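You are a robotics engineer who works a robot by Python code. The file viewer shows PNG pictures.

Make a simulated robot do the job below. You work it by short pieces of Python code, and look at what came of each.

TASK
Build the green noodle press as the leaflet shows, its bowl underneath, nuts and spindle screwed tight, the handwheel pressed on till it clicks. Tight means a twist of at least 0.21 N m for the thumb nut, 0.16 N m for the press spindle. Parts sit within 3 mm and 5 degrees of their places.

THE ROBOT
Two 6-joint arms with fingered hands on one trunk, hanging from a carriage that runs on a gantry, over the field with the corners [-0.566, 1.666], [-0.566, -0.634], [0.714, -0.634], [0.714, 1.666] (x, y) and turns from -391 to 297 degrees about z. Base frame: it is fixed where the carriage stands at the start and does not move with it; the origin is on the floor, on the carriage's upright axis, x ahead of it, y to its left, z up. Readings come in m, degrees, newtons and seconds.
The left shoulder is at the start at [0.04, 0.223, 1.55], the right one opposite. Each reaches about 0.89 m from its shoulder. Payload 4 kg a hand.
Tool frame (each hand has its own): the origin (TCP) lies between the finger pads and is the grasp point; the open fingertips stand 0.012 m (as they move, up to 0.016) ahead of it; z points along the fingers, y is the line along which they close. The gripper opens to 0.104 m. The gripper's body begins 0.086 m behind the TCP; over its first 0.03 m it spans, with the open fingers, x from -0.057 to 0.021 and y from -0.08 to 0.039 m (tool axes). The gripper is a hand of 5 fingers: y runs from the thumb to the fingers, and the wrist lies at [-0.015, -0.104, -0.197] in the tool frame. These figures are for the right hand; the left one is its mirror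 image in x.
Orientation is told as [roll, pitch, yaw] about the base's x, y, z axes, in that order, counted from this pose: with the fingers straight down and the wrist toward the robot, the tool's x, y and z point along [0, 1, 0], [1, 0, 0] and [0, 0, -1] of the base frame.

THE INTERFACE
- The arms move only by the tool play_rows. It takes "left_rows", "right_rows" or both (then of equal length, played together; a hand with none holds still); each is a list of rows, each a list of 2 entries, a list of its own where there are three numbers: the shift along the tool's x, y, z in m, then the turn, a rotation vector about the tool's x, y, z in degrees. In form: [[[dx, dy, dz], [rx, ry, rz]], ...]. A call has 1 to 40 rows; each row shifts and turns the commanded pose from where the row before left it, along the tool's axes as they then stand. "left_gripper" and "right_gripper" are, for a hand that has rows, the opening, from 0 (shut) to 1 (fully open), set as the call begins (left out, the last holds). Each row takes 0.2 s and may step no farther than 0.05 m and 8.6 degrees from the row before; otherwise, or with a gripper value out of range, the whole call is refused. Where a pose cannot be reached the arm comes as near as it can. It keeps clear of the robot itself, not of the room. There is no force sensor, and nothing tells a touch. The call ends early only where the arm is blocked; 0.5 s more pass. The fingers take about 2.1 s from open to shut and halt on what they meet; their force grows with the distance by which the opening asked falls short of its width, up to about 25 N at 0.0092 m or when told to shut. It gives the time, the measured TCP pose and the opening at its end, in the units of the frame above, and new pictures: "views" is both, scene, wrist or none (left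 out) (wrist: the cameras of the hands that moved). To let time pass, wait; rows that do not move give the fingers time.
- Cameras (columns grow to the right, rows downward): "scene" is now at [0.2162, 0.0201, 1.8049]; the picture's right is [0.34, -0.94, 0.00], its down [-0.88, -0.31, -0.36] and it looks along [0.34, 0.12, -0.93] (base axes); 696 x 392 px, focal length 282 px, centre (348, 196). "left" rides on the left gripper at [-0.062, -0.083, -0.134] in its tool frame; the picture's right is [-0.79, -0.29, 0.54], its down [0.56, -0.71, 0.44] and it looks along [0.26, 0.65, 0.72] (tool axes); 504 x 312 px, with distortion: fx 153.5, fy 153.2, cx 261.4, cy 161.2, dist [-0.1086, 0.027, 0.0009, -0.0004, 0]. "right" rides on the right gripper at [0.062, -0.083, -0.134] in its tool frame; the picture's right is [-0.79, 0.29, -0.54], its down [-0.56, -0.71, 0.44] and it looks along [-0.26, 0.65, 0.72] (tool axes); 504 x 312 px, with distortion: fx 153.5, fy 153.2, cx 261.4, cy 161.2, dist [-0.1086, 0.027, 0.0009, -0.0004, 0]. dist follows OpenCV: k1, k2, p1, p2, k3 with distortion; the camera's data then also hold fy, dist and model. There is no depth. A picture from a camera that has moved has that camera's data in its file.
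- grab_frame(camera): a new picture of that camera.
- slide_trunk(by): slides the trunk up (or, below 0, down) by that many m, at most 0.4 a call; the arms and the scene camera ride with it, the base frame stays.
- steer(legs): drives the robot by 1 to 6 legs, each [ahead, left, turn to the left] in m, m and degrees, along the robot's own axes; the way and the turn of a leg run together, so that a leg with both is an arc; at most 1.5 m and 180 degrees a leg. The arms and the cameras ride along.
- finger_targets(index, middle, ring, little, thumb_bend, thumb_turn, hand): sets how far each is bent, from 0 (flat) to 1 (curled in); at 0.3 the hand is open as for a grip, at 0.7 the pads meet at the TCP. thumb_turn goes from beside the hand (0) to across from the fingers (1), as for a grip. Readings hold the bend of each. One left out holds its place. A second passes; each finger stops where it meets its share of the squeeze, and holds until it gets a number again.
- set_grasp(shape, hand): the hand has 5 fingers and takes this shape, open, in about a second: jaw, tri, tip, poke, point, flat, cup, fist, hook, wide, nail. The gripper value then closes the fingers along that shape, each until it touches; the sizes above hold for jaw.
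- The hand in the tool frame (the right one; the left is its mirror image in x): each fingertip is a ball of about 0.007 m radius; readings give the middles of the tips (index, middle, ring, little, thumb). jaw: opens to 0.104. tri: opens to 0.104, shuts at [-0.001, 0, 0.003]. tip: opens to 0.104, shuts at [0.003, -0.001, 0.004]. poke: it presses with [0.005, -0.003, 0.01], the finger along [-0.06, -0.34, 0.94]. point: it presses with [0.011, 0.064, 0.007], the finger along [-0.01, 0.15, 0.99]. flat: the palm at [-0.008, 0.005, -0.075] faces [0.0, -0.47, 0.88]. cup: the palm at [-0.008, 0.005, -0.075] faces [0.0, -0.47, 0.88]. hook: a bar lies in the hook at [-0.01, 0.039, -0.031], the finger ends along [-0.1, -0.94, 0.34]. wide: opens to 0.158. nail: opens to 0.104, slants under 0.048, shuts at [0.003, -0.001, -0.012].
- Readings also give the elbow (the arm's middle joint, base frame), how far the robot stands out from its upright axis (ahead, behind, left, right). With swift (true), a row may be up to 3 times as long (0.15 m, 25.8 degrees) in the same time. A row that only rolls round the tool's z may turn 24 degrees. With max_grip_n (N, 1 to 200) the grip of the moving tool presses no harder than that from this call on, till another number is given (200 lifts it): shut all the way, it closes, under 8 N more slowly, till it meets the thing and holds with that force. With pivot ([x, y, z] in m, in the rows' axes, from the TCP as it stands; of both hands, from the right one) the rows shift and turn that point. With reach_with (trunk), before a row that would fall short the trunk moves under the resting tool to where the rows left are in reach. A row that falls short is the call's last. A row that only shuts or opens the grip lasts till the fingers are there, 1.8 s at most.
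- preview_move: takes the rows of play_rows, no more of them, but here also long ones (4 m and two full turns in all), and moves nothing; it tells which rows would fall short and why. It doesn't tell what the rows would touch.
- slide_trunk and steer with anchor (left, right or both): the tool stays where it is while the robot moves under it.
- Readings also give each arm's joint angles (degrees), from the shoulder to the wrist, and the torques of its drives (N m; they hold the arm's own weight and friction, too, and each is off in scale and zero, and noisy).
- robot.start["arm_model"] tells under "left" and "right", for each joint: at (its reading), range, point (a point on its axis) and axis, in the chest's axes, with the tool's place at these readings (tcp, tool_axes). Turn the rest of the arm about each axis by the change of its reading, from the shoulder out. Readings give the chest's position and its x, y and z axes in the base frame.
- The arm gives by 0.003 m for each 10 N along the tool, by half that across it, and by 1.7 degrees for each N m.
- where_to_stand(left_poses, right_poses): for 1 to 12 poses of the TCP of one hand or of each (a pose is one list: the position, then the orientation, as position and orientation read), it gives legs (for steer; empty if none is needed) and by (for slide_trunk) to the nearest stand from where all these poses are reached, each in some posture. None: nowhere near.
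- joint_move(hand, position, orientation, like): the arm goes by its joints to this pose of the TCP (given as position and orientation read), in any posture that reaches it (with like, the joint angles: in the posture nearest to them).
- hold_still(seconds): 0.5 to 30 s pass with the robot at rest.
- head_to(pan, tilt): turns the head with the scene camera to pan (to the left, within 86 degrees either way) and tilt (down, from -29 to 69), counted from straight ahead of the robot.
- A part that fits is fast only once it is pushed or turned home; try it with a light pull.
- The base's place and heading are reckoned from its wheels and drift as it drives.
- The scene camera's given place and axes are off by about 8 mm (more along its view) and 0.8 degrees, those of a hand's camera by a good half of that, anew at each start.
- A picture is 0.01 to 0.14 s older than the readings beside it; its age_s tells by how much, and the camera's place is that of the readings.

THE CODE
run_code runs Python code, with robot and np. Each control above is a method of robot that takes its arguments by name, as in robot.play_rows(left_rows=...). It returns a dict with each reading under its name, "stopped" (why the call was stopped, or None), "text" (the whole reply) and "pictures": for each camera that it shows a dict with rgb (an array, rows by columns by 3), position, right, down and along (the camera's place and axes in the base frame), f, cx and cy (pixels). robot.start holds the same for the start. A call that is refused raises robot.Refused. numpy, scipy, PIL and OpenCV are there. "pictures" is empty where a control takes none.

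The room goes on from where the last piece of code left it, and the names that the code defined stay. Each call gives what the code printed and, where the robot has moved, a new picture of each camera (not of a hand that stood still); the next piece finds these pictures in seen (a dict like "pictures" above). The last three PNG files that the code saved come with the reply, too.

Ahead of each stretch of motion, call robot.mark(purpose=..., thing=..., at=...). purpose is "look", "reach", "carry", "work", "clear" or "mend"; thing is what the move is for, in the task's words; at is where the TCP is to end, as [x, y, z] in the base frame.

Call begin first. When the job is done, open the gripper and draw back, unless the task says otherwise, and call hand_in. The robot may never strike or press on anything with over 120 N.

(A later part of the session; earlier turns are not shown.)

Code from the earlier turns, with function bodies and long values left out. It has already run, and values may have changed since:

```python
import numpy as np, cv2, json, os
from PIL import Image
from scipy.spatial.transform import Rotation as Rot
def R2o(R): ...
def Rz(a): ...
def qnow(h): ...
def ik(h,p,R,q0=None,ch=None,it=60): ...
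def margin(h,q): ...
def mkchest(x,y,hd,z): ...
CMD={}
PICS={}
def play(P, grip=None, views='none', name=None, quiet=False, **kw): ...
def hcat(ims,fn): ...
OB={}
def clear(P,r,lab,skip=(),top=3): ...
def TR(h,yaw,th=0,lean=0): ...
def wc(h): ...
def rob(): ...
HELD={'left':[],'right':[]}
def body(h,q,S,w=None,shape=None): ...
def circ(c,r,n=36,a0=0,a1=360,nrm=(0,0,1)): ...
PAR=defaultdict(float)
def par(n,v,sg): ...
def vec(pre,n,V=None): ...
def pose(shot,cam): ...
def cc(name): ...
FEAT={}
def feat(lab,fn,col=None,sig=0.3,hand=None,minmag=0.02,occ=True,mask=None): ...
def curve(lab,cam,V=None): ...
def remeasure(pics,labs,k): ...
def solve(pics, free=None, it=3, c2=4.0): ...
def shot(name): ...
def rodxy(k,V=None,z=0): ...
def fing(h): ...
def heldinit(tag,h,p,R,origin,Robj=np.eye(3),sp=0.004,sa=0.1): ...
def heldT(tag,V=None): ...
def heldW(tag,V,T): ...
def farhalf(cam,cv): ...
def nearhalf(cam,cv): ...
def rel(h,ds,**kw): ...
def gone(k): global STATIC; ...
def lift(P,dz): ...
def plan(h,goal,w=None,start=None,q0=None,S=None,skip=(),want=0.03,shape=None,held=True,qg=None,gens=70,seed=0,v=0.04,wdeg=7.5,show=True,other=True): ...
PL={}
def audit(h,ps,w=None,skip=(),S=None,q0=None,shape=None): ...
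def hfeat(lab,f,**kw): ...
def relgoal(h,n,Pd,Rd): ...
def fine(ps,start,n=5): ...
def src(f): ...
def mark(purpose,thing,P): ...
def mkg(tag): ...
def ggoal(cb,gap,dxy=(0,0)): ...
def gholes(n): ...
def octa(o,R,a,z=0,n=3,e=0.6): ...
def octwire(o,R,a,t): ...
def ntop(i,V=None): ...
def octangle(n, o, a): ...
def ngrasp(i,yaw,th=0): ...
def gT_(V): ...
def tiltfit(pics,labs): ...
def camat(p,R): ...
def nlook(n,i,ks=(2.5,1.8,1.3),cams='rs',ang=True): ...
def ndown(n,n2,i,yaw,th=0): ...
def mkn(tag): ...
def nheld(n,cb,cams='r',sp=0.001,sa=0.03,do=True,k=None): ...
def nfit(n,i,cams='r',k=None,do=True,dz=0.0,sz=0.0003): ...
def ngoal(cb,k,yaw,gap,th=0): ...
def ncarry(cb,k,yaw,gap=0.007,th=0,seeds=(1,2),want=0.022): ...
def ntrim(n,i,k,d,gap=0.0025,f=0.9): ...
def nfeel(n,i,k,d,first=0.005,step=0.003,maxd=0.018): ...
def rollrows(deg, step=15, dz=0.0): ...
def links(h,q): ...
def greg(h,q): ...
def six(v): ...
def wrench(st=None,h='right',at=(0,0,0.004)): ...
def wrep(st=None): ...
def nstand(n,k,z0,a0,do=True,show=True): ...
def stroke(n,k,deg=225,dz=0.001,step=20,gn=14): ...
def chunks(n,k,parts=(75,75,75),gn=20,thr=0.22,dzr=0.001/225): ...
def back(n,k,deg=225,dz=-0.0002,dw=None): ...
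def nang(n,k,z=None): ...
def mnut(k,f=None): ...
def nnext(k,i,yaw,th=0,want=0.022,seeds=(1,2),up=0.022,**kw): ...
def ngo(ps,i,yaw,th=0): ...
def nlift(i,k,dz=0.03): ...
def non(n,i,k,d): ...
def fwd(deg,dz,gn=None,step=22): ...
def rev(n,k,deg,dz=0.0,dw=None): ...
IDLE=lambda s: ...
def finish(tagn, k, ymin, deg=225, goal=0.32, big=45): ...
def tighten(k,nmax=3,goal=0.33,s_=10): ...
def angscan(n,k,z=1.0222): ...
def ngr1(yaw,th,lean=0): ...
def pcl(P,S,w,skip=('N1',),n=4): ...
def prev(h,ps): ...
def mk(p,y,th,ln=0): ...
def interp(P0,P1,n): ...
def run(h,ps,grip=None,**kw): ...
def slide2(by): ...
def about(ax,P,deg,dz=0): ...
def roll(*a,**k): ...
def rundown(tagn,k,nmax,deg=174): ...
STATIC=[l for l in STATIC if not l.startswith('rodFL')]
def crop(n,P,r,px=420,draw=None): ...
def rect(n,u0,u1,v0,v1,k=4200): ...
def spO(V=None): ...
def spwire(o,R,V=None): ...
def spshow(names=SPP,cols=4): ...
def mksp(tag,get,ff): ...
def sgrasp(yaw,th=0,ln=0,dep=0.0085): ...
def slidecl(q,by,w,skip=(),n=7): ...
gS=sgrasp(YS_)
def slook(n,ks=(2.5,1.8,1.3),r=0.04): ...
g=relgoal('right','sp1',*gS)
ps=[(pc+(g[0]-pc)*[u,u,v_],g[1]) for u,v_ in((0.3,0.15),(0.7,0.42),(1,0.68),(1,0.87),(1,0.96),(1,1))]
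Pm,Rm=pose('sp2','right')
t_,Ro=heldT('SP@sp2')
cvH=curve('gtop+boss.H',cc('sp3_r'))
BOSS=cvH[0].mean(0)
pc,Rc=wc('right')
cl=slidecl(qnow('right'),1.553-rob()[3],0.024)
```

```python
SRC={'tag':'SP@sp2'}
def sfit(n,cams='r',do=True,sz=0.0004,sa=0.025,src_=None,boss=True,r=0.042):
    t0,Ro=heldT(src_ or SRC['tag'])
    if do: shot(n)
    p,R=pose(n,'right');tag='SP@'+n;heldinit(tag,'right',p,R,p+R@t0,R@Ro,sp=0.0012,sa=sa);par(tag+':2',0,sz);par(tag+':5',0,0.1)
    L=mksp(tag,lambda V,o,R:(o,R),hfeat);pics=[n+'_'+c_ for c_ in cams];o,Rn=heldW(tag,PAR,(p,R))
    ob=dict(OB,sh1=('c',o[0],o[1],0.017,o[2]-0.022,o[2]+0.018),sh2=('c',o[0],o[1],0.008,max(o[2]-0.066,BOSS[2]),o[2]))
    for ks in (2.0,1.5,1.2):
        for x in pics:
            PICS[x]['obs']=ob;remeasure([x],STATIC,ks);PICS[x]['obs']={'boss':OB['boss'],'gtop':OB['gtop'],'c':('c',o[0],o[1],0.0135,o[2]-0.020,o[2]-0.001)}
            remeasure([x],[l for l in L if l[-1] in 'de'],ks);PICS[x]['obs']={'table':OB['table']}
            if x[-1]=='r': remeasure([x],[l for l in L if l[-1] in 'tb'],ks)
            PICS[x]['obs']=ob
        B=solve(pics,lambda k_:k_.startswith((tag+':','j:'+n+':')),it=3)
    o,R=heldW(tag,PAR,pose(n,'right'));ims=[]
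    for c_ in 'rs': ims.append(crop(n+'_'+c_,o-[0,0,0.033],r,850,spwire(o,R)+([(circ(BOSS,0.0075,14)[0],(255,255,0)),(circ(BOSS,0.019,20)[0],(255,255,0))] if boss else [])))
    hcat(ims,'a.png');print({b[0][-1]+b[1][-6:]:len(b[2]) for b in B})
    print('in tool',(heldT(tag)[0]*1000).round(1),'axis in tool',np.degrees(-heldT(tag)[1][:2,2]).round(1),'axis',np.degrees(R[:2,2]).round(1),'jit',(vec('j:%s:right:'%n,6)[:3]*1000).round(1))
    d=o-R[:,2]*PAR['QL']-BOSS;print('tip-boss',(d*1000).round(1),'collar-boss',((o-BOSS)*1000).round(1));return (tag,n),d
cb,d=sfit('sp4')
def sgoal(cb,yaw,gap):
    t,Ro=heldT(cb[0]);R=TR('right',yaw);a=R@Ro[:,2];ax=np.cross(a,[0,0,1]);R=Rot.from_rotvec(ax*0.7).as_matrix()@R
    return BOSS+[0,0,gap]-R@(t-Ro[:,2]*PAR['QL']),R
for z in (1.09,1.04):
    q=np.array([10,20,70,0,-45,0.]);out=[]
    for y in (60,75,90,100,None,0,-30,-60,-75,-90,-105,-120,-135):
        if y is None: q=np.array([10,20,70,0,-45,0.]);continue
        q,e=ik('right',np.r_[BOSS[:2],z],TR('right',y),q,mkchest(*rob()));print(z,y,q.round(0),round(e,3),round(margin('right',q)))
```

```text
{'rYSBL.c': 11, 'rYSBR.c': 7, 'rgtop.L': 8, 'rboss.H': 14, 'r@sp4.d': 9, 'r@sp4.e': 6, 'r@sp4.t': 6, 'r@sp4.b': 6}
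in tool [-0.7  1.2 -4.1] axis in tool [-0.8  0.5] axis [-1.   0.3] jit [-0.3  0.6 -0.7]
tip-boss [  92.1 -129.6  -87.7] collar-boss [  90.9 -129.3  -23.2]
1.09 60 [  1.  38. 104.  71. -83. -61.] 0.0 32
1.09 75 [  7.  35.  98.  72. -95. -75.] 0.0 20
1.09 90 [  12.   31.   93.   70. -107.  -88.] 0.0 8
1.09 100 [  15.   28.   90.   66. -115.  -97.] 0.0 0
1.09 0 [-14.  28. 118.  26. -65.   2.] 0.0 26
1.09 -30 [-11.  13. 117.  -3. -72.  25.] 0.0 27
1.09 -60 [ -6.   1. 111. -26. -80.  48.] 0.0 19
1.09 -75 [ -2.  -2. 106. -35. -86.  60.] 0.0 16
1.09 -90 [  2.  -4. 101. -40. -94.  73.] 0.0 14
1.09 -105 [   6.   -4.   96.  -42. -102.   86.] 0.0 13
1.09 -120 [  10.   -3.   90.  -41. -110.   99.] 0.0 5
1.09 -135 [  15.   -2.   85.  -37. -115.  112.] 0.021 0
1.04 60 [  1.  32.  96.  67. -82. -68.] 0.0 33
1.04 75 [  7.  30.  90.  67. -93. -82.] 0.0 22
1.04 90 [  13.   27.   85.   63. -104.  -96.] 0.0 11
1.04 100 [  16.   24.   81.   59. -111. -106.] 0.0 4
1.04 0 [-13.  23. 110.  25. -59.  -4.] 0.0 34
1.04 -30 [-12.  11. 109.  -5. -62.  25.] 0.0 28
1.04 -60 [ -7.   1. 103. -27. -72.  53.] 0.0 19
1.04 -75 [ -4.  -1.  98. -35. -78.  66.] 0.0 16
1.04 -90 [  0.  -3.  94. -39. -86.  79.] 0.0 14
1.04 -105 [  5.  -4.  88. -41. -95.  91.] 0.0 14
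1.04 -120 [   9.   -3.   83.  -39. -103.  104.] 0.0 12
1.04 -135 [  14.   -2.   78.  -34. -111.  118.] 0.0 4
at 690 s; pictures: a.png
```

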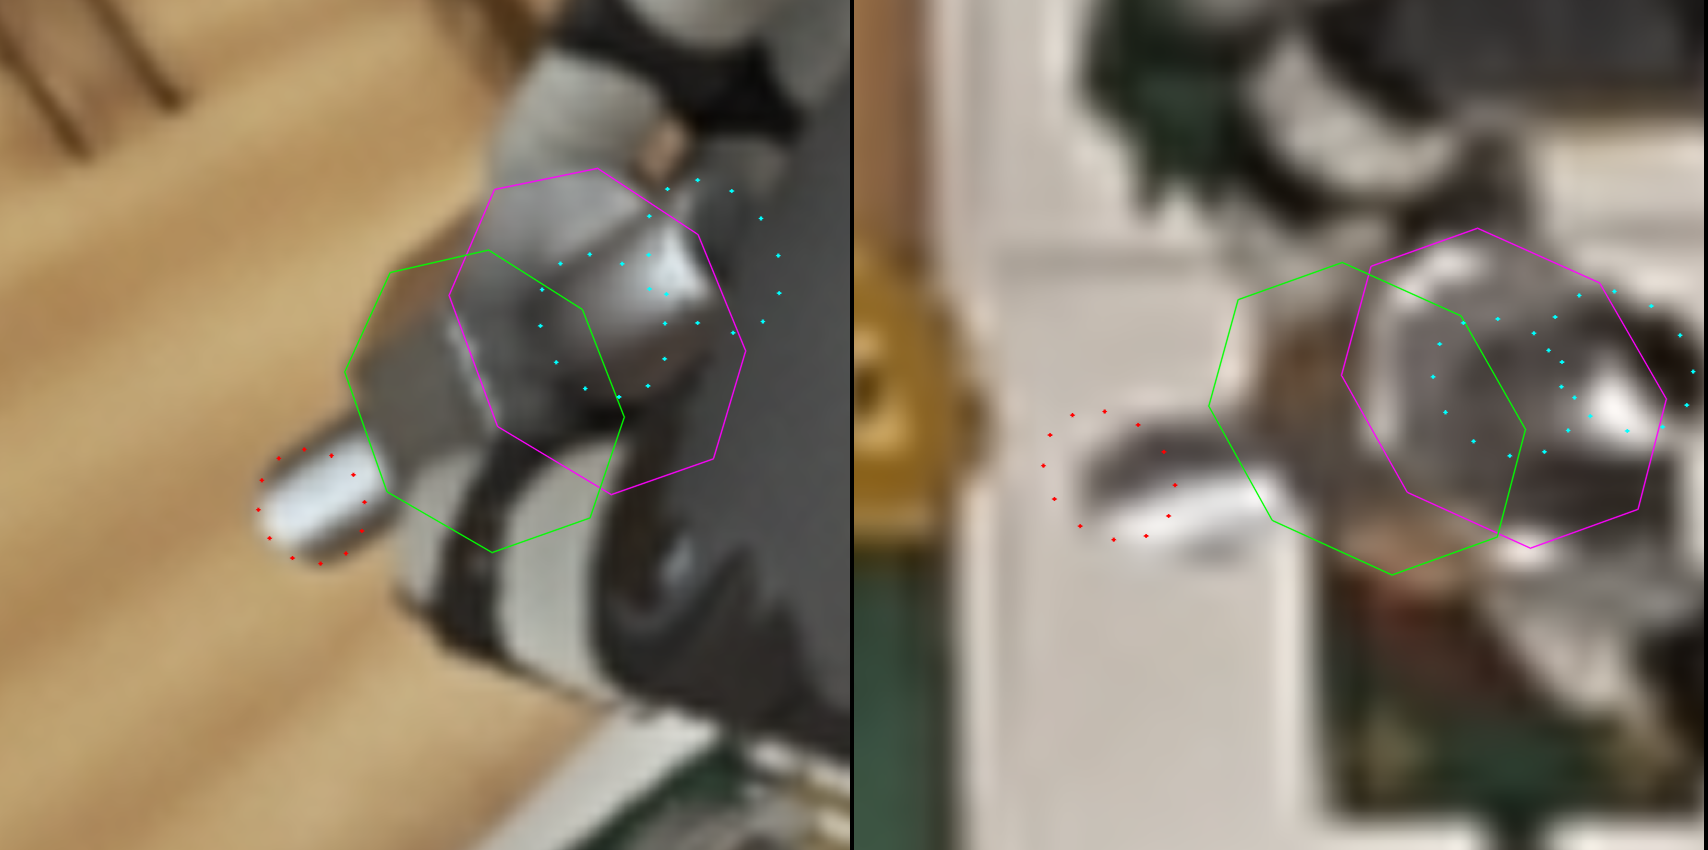

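```python
g=sgoal(cb,86,0.008);c_=[]
for sd in (1,2,3):
    ps=plan('right',lift(g,0.016),want=0.024,gens=80,seed=sd,v=0.04,wdeg=7);c_.append((len(ps)+PL['right']['lack']*500,ps))
ps=min(c_,key=lambda c:c[0])[1]+[lift(g,0.006),g];audit('right',fine(ps,wc('right'),3))
for p,R in ps: print(p.round(3),R2o(R).round(0))
L=[clear(*body('right',ik('right',*P,qnow('right'),mkchest(*rob()))[0],rob(),0.024,'tri'),('boss',),1)[0] for P in fine(ps,wc('right'),3)];print(min(L));assert min(L)[0]>0.015
run('right',ps);fing('right')
cb,d=sfit('sp5',cams='rs')
```

```text
right plan rows 10 len 0.21 (direct 0.19) minclear 0.023 lack 0.000 margin 9 q5 -63 q [  11.   33.   97.   72. -106.  -82.]
right plan rows 10 len 0.21 (direct 0.19) minclear 0.023 lack 0.000 margin 9 q5 -63 q [  11.   33.   97.   72. -106.  -82.]
right plan rows 10 len 0.21 (direct 0.19) minclear 0.023 lack 0.000 margin 9 q5 -63 q [  11.   33.   97.   72. -106.  -82.]
right rows 36 err 0.0000 margin 9 jump 2 q5 -64 [  11.   32.   94.   70. -105.  -84.] [(0.0067, 'boss', 'held'), (0.0235, 'gtop', 'held'), (0.0244, 'nutBL', 'd0')]
[0.746 0.038 1.005] [-0.  1. 30.]
[0.738 0.044 1.026] [-1.  2. 36.]
[0.729 0.052 1.045] [-1.  3. 43.]
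[0.719 0.063 1.062] [-1.  4. 50.]
[0.708 0.076 1.077] [-1.  5. 57.]
[0.696 0.093 1.089] [-0.  5. 63.]
[0.685 0.112 1.099] [ 0.  5. 70.]
[0.673 0.133 1.105] [ 1.  3. 77.]
[0.663 0.156 1.107] [ 1.  1. 83.]
[0.658 0.163 1.106] [ 1.  0. 86.]
[0.658 0.163 1.096] [ 1.  0. 86.]
[0.658 0.163 1.09 ] [ 1.  0. 86.]
(0.0235, 'gtop', 'held')
right t 692.8 p [0.6577 0.1632 1.0907] o [ 0.8  0.5 86.3] w 0.0235 | off mm [-0.4 -1.   0.9] deg [-0.11  0.26  0.26]
right w 0.0235 bend [0.61, 0.62, 1.0, 1.0, 0.6, 1.0] tips [[6.9, 19.4, 3.5], [-9.9, 18.7, 2.4], [0.1, -18.4, 2.7]]
{'rlock.h': 10, 'rgtop.L': 3, 'rgtop.R': 11, 'rboss.H': 4, 'r@sp5.d': 8, 'r@sp5.e': 7, 'r@sp5.t': 5, 'r@sp5.b': 6, 'slock.h': 10, 'sYSFL.c': 12, 'sYSFR.c': 14, 'sgtop.L': 11, 'sgtop.B': 4, 'sboss.H': 3}
in tool [-0.1  1.7 -4.1] axis in tool [-1.7 -0.1] axis [-0.8  0.6] jit [ 0.2 -1.1 -0.3]
tip-boss [ 0.8 -2.2  9.4] collar-boss [-0.1 -1.5 73.9]
at 693 s; pictures: scene, right, a.png
```

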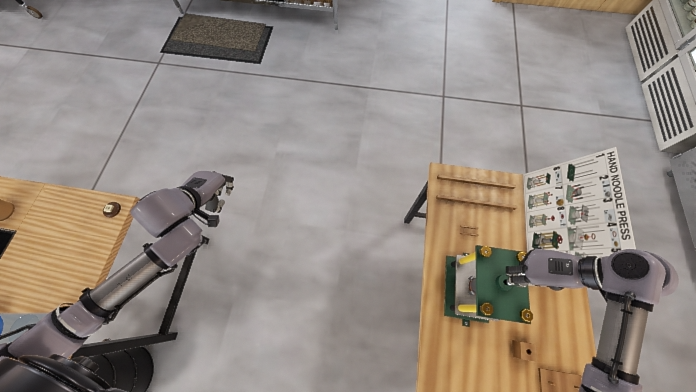

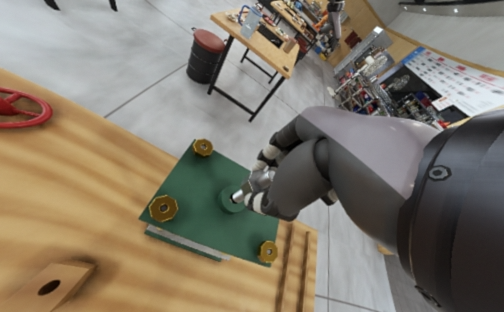

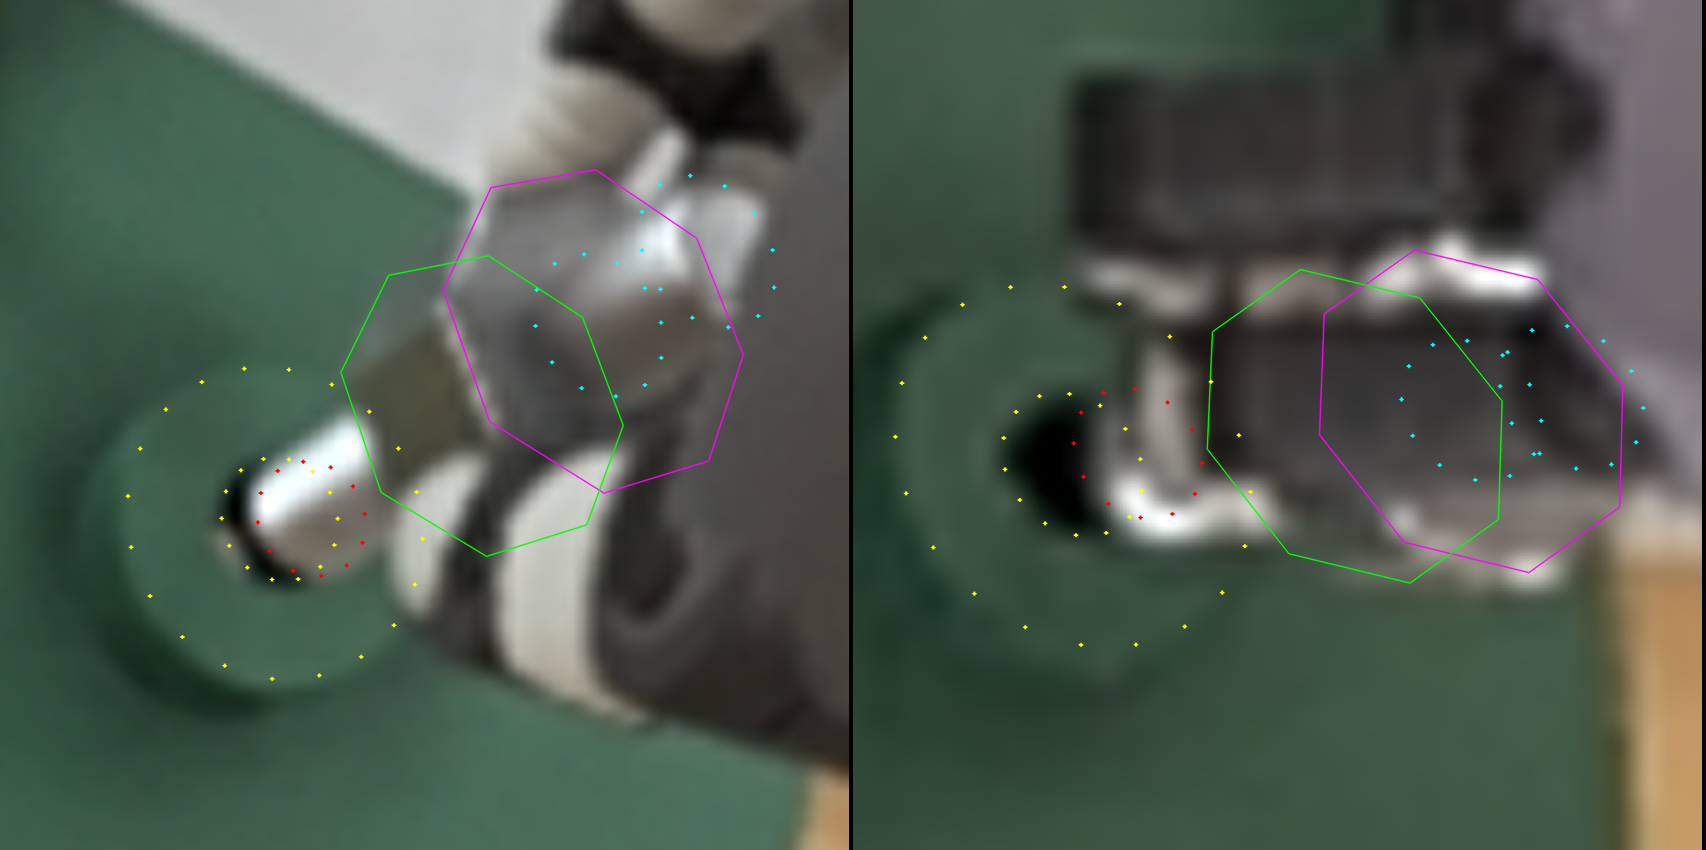

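```python
par('Bo',0.019,0.002);par('Box',BOSS[0],0.001);par('Boy',BOSS[1],0.001);par('Boz',BOSS[2],0.001);par('BoH',0.0075,0.001)
Bc=lambda V:np.array([V['Box'],V['Boy'],V['Boz']])
feat('gtop+boss.O',lambda V,c:circ(Bc(V),V['Bo'],28),col=None,minmag=0.006,sig=0.4)
feat('gtop+boss.H',lambda V,c:circ(Bc(V),V['BoH'],16),col=(1,1,1))
NK=['FL','FR','BL','BR']
for k in NK:
    par('n%sx'%k,rodxy(k)[0],0.0005);par('n%sy'%k,rodxy(k)[1],0.0005);par('n%sz'%k,1.0222,0.001)
    cands=[n for n in ('sp4_r','sp5_r','n1t_r','n1r5_r','n1r8_r') if not(k=='FL' and n[:2]=='n1')]
    a_=[octangle(n,rodxy(k,z=1.0222),PAR['Na']-0.0002) for n in cands];print(k,a_)
    z_=np.exp(1j*np.radians(a_)*8).mean();par('n%sa'%k,np.angle(z_)/8,0.2)
    O=lambda V,k=k:np.array([V['n%sx'%k],V['n%sy'%k],V['n%sz'%k]]);RR=lambda V,k=k:Rz(np.degrees(V['n%sa'%k]))
    feat('nut%s+rod%s.t'%(k,k),lambda V,c,O=O,RR=RR:octa(O(V),RR(V),V['Na']),col=None,minmag=0.012,sig=0.5,mask=farhalf)
    feat('nut%s+rod%s.b'%(k,k),lambda V,c,O=O,RR=RR:octa(O(V),RR(V),V['Na'],-V['Nt']),col=None,minmag=0.01,mask=nearhalf,sig=0.5)
NL=['nut%s+rod%s.%s'%(k,k,s_) for k in NK for s_ in 'tb']
pics=['sp4_r','sp5_r','sp5_s','sp4_s','n1t_r','n1r8_r','n1r7_r','n1r6_r','ttBR1623_r','ttBR1599_r','n4s1_r','n4s0_r']
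STATIC=STATIC+['gtop+boss.O']
for ks in (2,1.5,1.2):
    for x in pics:
        L=STATIC+[l for l in NL if not((x[:2] in('n1','tt','n4') and 'FL' in l) or (x[:2] in('tt','n4') and 'BR' in l))]
        remeasure([x],L,ks)
    B=solve(pics,lambda k_:k_.startswith(('Bo','nFL','nFR','nBL','nBR','SP@sp5','SP@sp4')) or any(k_.startswith('j:%s:'%x[:-2]) for x in pics),it=3)
print({k:round(PAR[k],4) for k in PAR if k.startswith(('Bo','nFL','nFR','nBL','nBR'))})
BOSS=Bc(PAR);STATIC=STATIC+NL
cb,d=sfit('sp5',cams='rs',do=False)
```

```text
FL [np.float64(18.0), np.float64(13.5)]
FR [np.float64(-22.5), np.float64(6.0), np.float64(-22.5), np.float64(0.0), np.float64(1.5)]
BL [np.float64(12.0), np.float64(16.5), np.float64(15.0), np.float64(13.5), np.float64(13.5)]
BR [np.float64(-22.5), np.float64(-3.0), np.float64(-22.5), np.float64(-22.5), np.float64(-22.5)]
<string>:34: RuntimeWarning: invalid value encountered in sqrt
{'Bo': np.float64(0.0196), 'Box': np.float64(0.6588), 'Boy': np.float64(0.1647), 'Boz': np.float64(1.0224), 'BoH': np.float64(0.0077), 'nFLx': np.float64(0.7343), 'nFLy': np.float64(0.2147), 'nFLz': np.float64(1.0223), 'nFLa': np.float64(0.1902), 'nFRx': np.float64(0.5846), 'nFRy': np.float64(0.215), 'nFRz': np.float64(1.0222), 'nFRa': np.float64(0.0323), 'nBLx': np.float64(0.7341), 'nBLy': np.float64(0.115), 'nBLz': np.float64(1.0225), 'nBLa': np.float64(0.1993), 'nBRx': np.float64(0.5839), 'nBRy': np.float64(0.1149), 'nBRz': np.float64(1.0232), 'nBRa': np.float64(-0.2614)}
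{'rlock.h': 10, 'rgtop.L': 3, 'rgtop.R': 11, 'rboss.H': 6, 'r@sp5.d': 8, 'r@sp5.e': 7, 'r@sp5.t': 6, 'r@sp5.b': 6, 'rboss.O': 18, 'rodFR.t': 15, 'rodFR.b': 7, 'rodBL.t': 14, 'rodBL.b': 9, 'rodBR.t': 15, 'rodBR.b': 9, 'slock.h': 10, 'sYSFL.c': 13, 'sYSFR.c': 14, 'sgtop.L': 11, 'sgtop.B': 4, 'sboss.H': 4, 'sboss.O': 18, 'sodFL.t': 12, 'sodFL.b': 9, 'sodFR.t': 12, 'sodFR.b': 12, 'sodBR.t': 12, 'sodBR.b': 9, 'sodBL.b': 3}
in tool [-0.1  1.7 -4.1] axis in tool [-1.7 -0.1] axis [-0.8  0.7] jit [ 0.3 -0.3 -0.2]
tip-boss [ 1.1 -1.4  8.6] collar-boss [ 0.2 -0.6 73.1]
at 693 s; pictures: a.png
```

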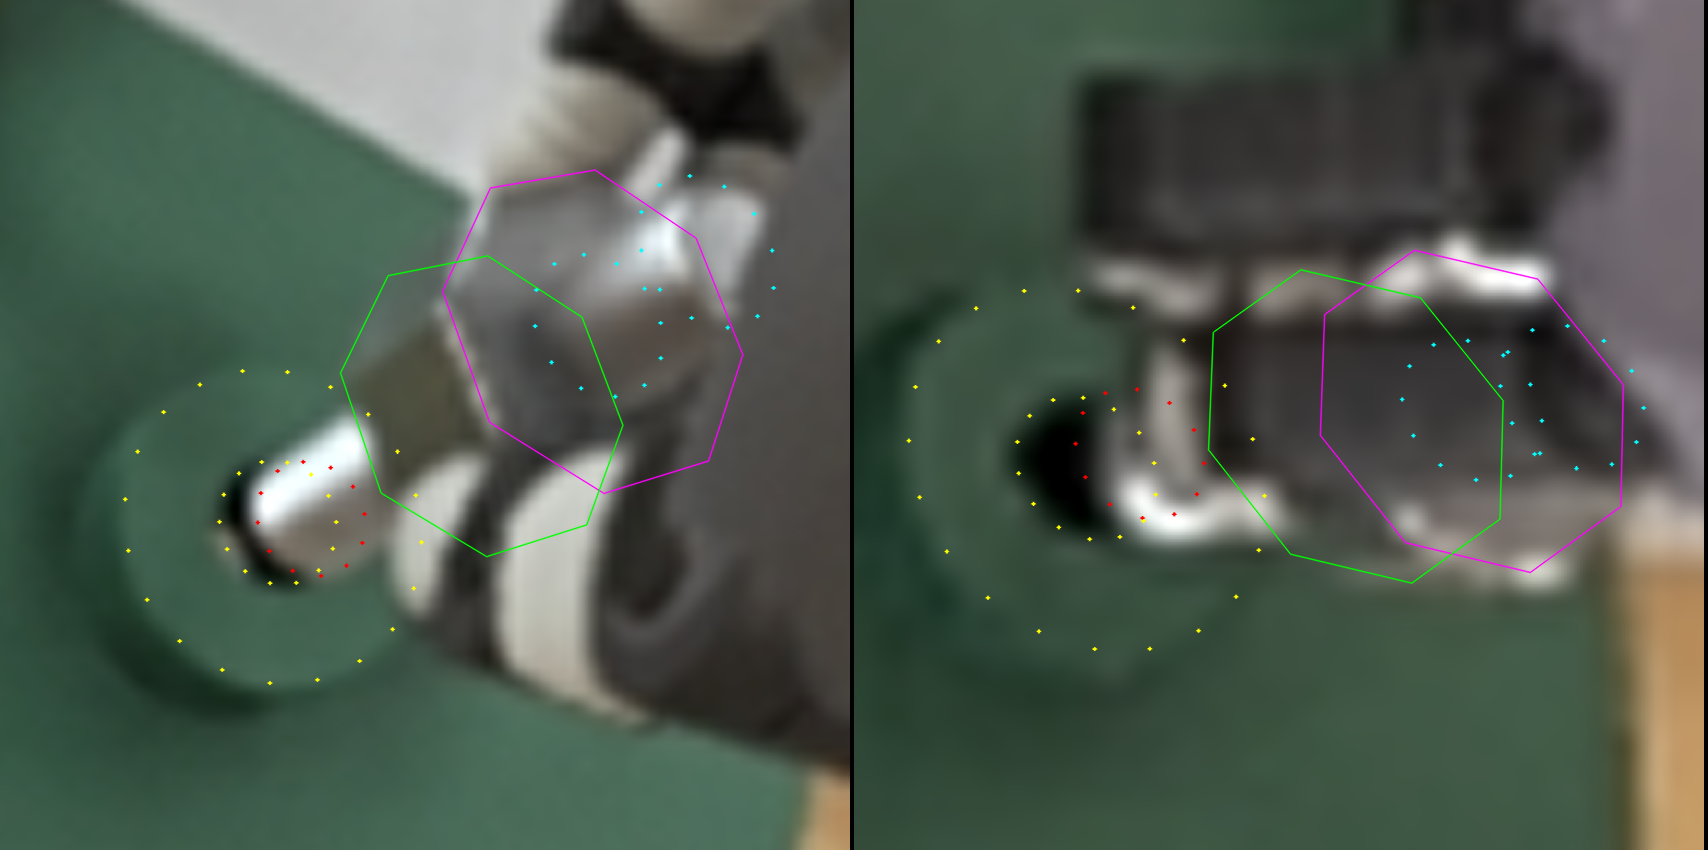

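```python
SRC['tag']=cb[0]
rel('right',[[-d[0],-d[1],-(d[2]-0.003)]],v=0.004)
cb,d=sfit('sp6',cams='rs')
```

```text
right t 693.6 p [0.6563 0.1664 1.0851] o [ 0.8  0.5 86.3] w 0.0235 | off mm [-0.7  0.8  0.9] deg [-0.11  0.26  0.26]
{'rlock.h': 10, 'rgtop.L': 4, 'rgtop.R': 11, 'rboss.H': 7, 'rboss.O': 17, 'rodFR.t': 14, 'rodFR.b': 7, 'rodBL.t': 14, 'rodBL.b': 9, 'rodBR.t': 15, 'rodBR.b': 9, 'r@sp6.d': 8, 'r@sp6.e': 7, 'r@sp6.t': 5, 'r@sp6.b': 6, 'slock.h': 10, 'sYSFL.c': 13, 'sYSFR.c': 14, 'sgtop.L': 11, 'sgtop.B': 4, 'sboss.O': 12, 'sodFL.t': 11, 'sodFL.b': 9, 'sodFR.t': 12, 'sodFR.b': 12, 'sodBR.t': 12, 'sodBR.b': 9}
in tool [-0.   1.7 -4.1] axis in tool [-1.8  0.1] axis [-0.9  0.6] jit [ 0.9 -0.5 -0. ]
tip-boss [-0.7  1.   3.1] collar-boss [-1.8  1.6 67.6]
at 694 s; pictures: scene, right, a.png
```

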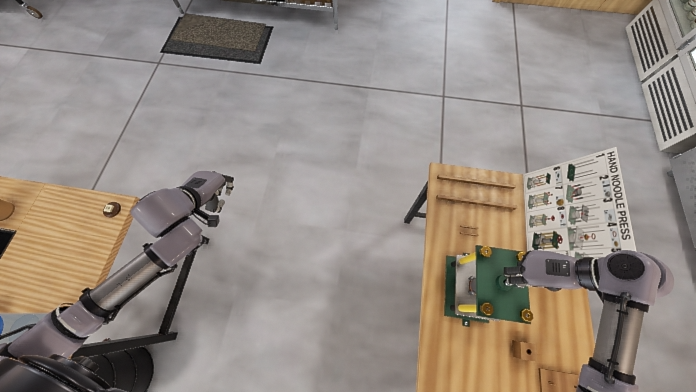

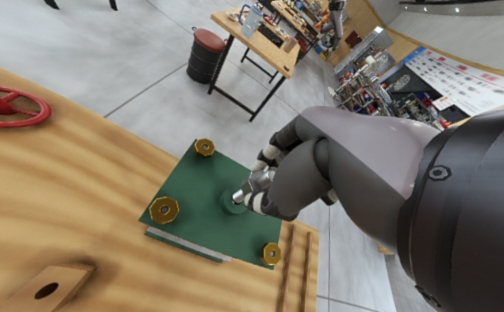

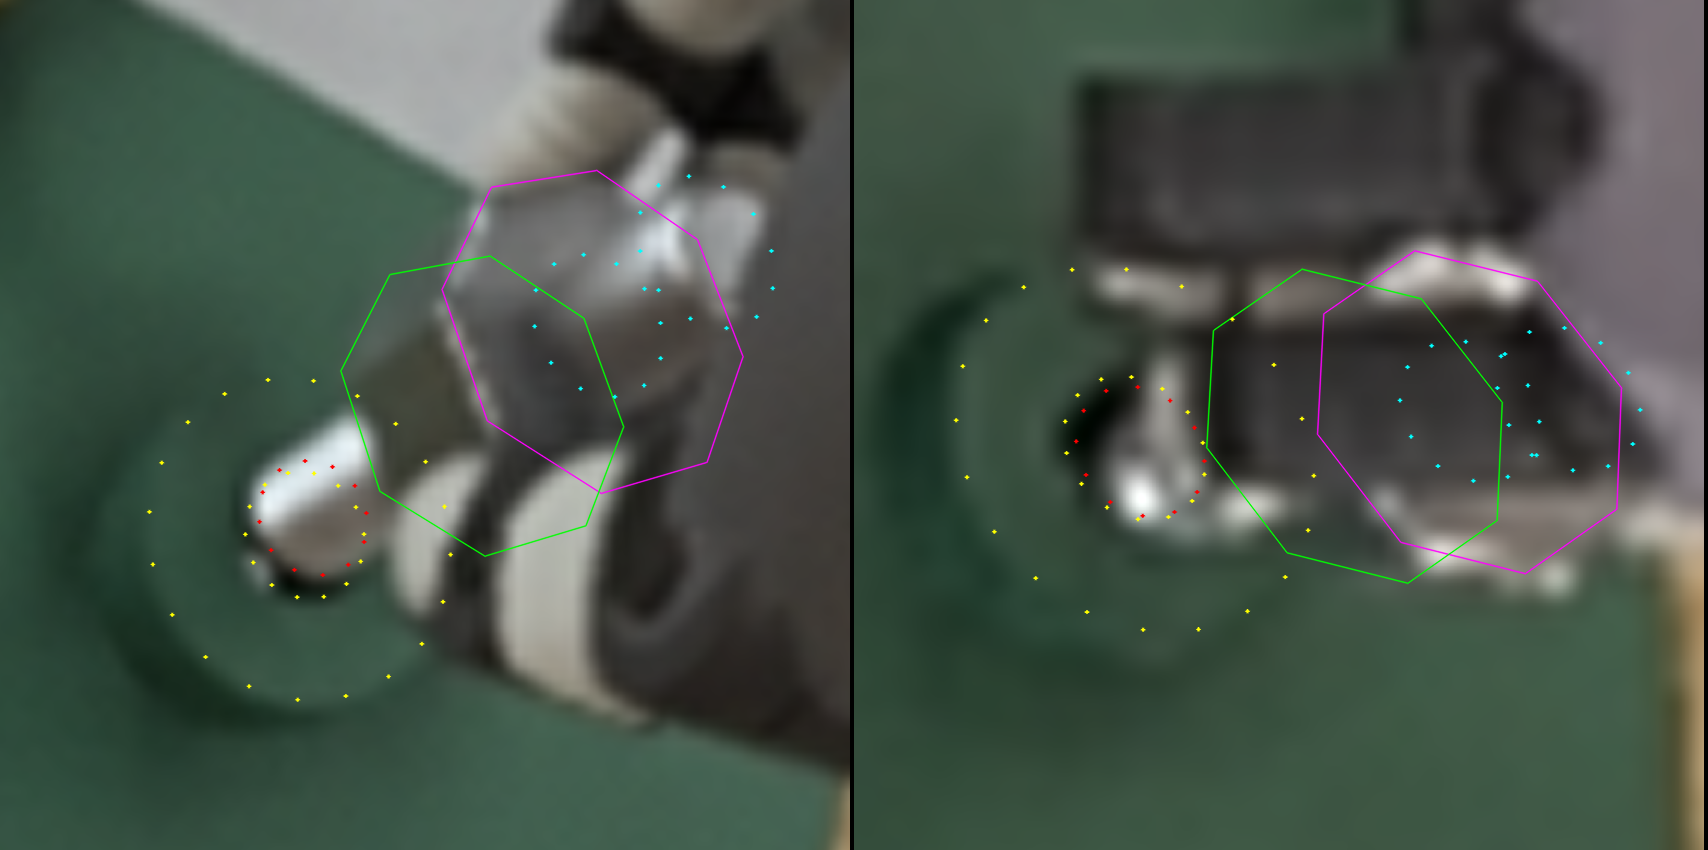

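```python
f0=wrench()[0];print(f0.round(1))
rel('right',[[0.0008,-0.0007,-0.001],[0,0,-0.0062]],v=0.0035,blend=0);f=wrep()
cb,d=sfit('sp7',cams='rs')
```

```text
[ 0.1  0.2 -1.3  0.  -0.   0. ]
right t 694.8 p [0.6553 0.1652 1.0804] o [ 0.7  0.5 86.2] w 0.0238 | off mm [-1.7 -0.4  2.4] deg [-0.12  0.16  0.17]
hand exerts F [-0.2 -0.6  2. ] M [-0.02  0.04 -0.04] | sd [0.8 0.7 1.1] 0.08
{'rlock.h': 10, 'rgtop.L': 4, 'rgtop.R': 11, 'rboss.H': 3, 'rboss.O': 15, 'rodFR.t': 14, 'rodFR.b': 9, 'rodBL.t': 14, 'rodBL.b': 9, 'rodBR.t': 15, 'rodBR.b': 9, 'r@sp7.d': 6, 'r@sp7.e': 7, 'r@sp7.t': 4, 'r@sp7.b': 5, 'slock.h': 10, 'sYSFL.c': 11, 'sYSFR.c': 14, 'sgtop.L': 11, 'sgtop.B': 4, 'sboss.O': 10, 'sodFL.t': 11, 'sodFL.b': 12, 'sodFR.t': 12, 'sodFR.b': 12, 'sodBR.t': 12, 'sodBR.b': 10}
in tool [-0.5  2.1 -4.1] axis in tool [-2.2 -0.1] axis [-1.4  0.7] jit [1.5 0.1 0. ]
tip-boss [ 0.4  0.7 -2.3] collar-boss [-1.1  1.4 62.2]
at 695 s; pictures: scene, right, a.png
```

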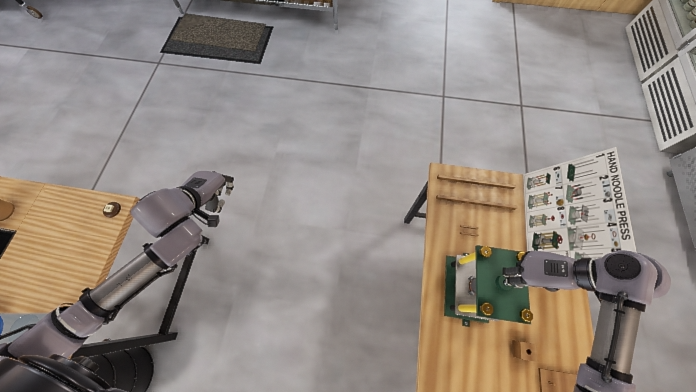

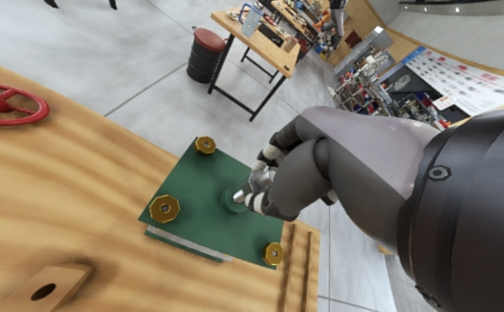

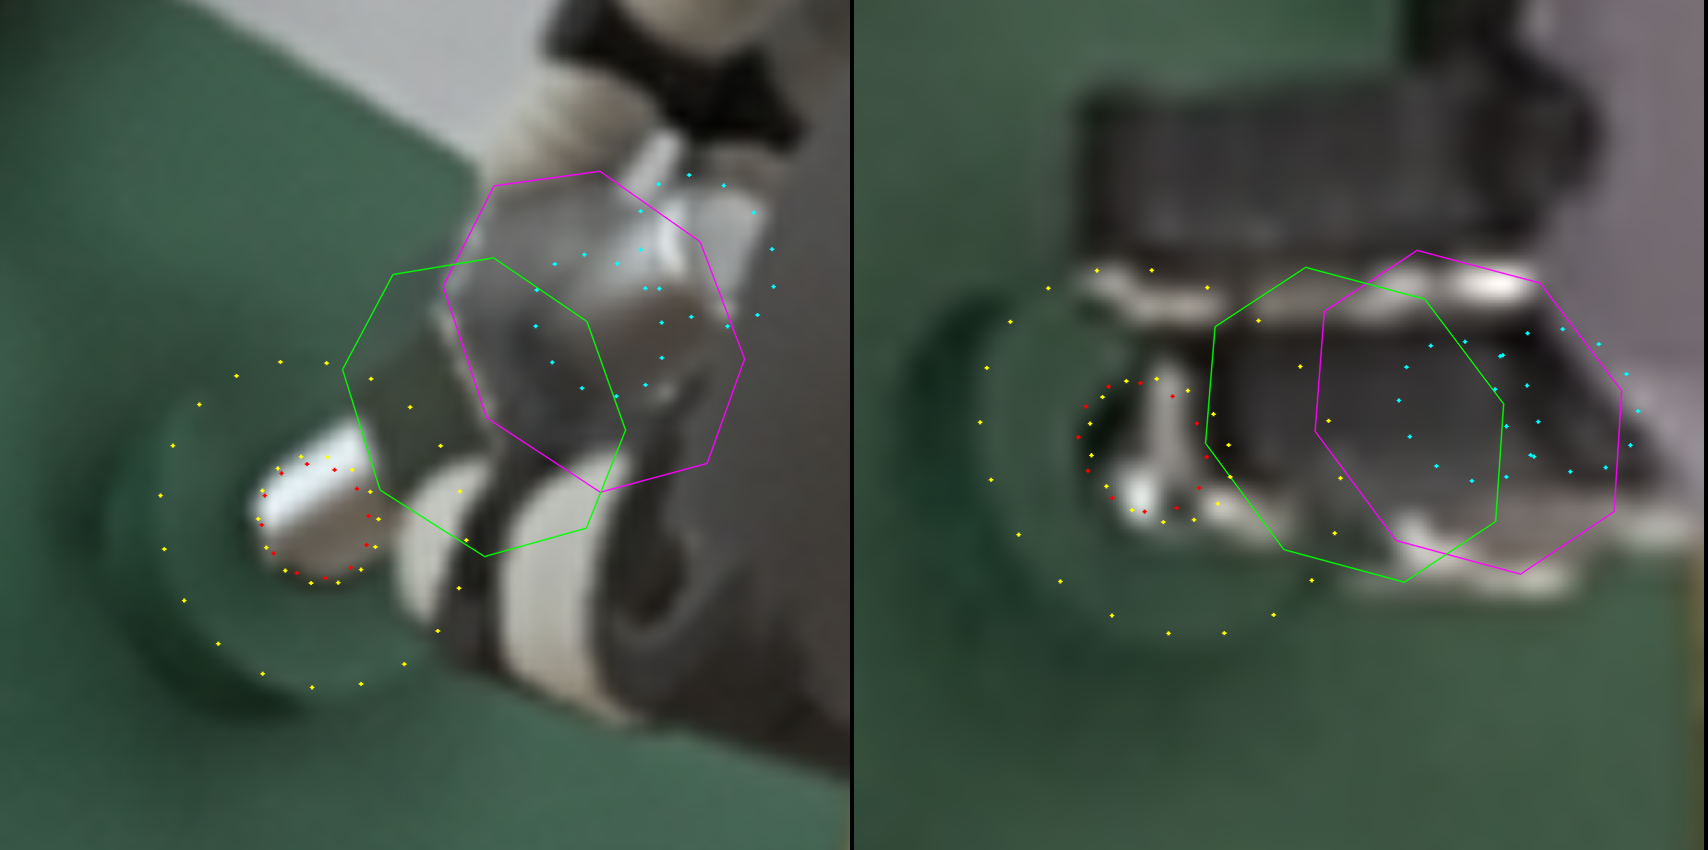

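```python
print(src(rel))
rel('right',[[0.0015,-0.0008,-0.0005]],v=0.003);f=wrep()
cb,d=sfit('sp8',cams='rs')
```

```text
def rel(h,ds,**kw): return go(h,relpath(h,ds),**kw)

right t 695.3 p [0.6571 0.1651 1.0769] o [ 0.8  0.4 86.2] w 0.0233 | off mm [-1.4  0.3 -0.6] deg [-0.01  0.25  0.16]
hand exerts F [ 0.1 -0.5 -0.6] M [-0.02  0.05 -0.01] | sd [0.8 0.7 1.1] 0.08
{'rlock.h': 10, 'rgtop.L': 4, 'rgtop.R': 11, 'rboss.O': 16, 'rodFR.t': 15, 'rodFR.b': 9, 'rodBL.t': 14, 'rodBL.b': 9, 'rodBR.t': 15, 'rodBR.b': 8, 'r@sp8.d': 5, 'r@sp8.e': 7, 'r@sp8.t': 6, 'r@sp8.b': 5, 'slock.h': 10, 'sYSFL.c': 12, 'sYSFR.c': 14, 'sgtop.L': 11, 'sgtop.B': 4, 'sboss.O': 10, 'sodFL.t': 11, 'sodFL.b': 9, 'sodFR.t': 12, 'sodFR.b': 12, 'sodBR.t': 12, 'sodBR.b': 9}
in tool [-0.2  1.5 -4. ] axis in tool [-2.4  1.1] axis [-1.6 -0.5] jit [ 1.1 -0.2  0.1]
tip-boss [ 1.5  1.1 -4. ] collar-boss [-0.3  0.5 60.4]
at 695 s; pictures: scene, a.png
```

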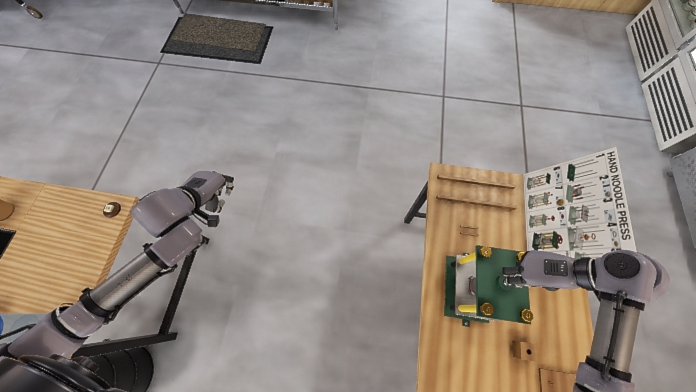

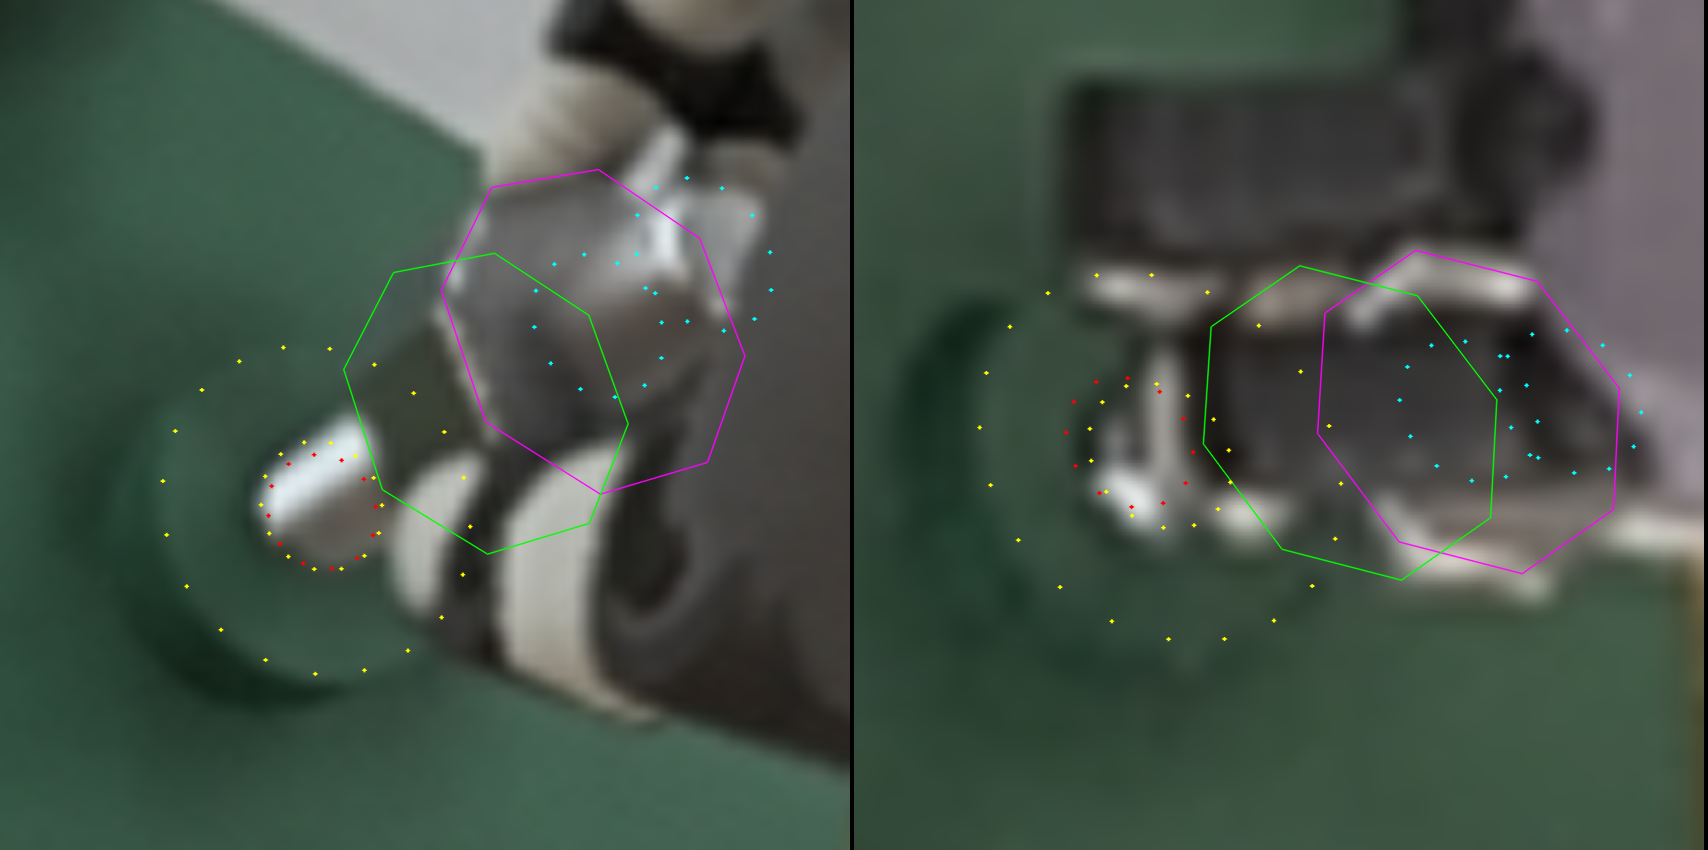

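```python
for j,s_ in enumerate((0.009,0.009,0.008,0.006,0.004)):
    rel('right',[[0,0,-s_]],v=0.005);f=wrep()
    if f[2]>3: break
cb,d=sfit('sp9',cams='r',src_='SP@sp6')
```

```text
right t 696.2 p [0.6573 0.164  1.0702] o [ 0.7  0.4 86.2] w 0.0231 | off mm [-1.2 -0.8  1.7] deg [-0.02  0.15  0.17]
hand exerts F [ 0.1 -0.8  0.2] M [ 0.02 -0.    0.  ] | sd [0.8 0.7 1.1] 0.08
right t 697.3 p [0.6576 0.1637 1.0603] o [ 0.7  0.5 86.2] w 0.0231 | off mm [-0.9 -1.1  0.8] deg [-0.12  0.16  0.17]
hand exerts F [-0.2 -0.3  0.1] M [-0.01  0.01 -0.03] | sd [0.8 0.7 1.1] 0.08
right t 698.0 p [0.6574 0.1651 1.0527] o [ 0.8  0.4 86.2] w 0.0232 | off mm [-1.1  0.3  1.2] deg [-0.01  0.25  0.16]
hand exerts F [ 0.7 -0.7  2.1] M [-0.04 -0.05  0.  ] | sd [0.8 0.7 1. ] 0.08
right t 698.9 p [0.6575 0.1641 1.0513] o [ 0.7  0.2 86.4] w 0.0247 | off mm [-1.  -0.7  5.8] deg [0.18 0.14 0.37]
hand exerts F [-0.6 -4.  14. ] M [-0.1   0.    0.01] | sd [0.8 0.7 1. ] 0.08
{'rlock.h': 8, 'rgtop.L': 3, 'rgtop.R': 11, 'rboss.O': 10, 'rodFR.t': 15, 'rodFR.b': 7, 'rodBL.t': 15, 'rodBL.b': 9, 'rodBR.t': 14, 'rodBR.b': 8, 'r@sp9.t': 5, 'r@sp9.b': 6}
in tool [ 0.4  1.4 -4.1] axis in tool [-1.9 -0.3] axis [-1.1  0.8] jit [ 1.  -0.4  0. ]
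tip-boss [  1.2  -0.5 -31.1] collar-boss [-0.1  0.4 33.4]
at 699 s; pictures: scene, right, a.png
```

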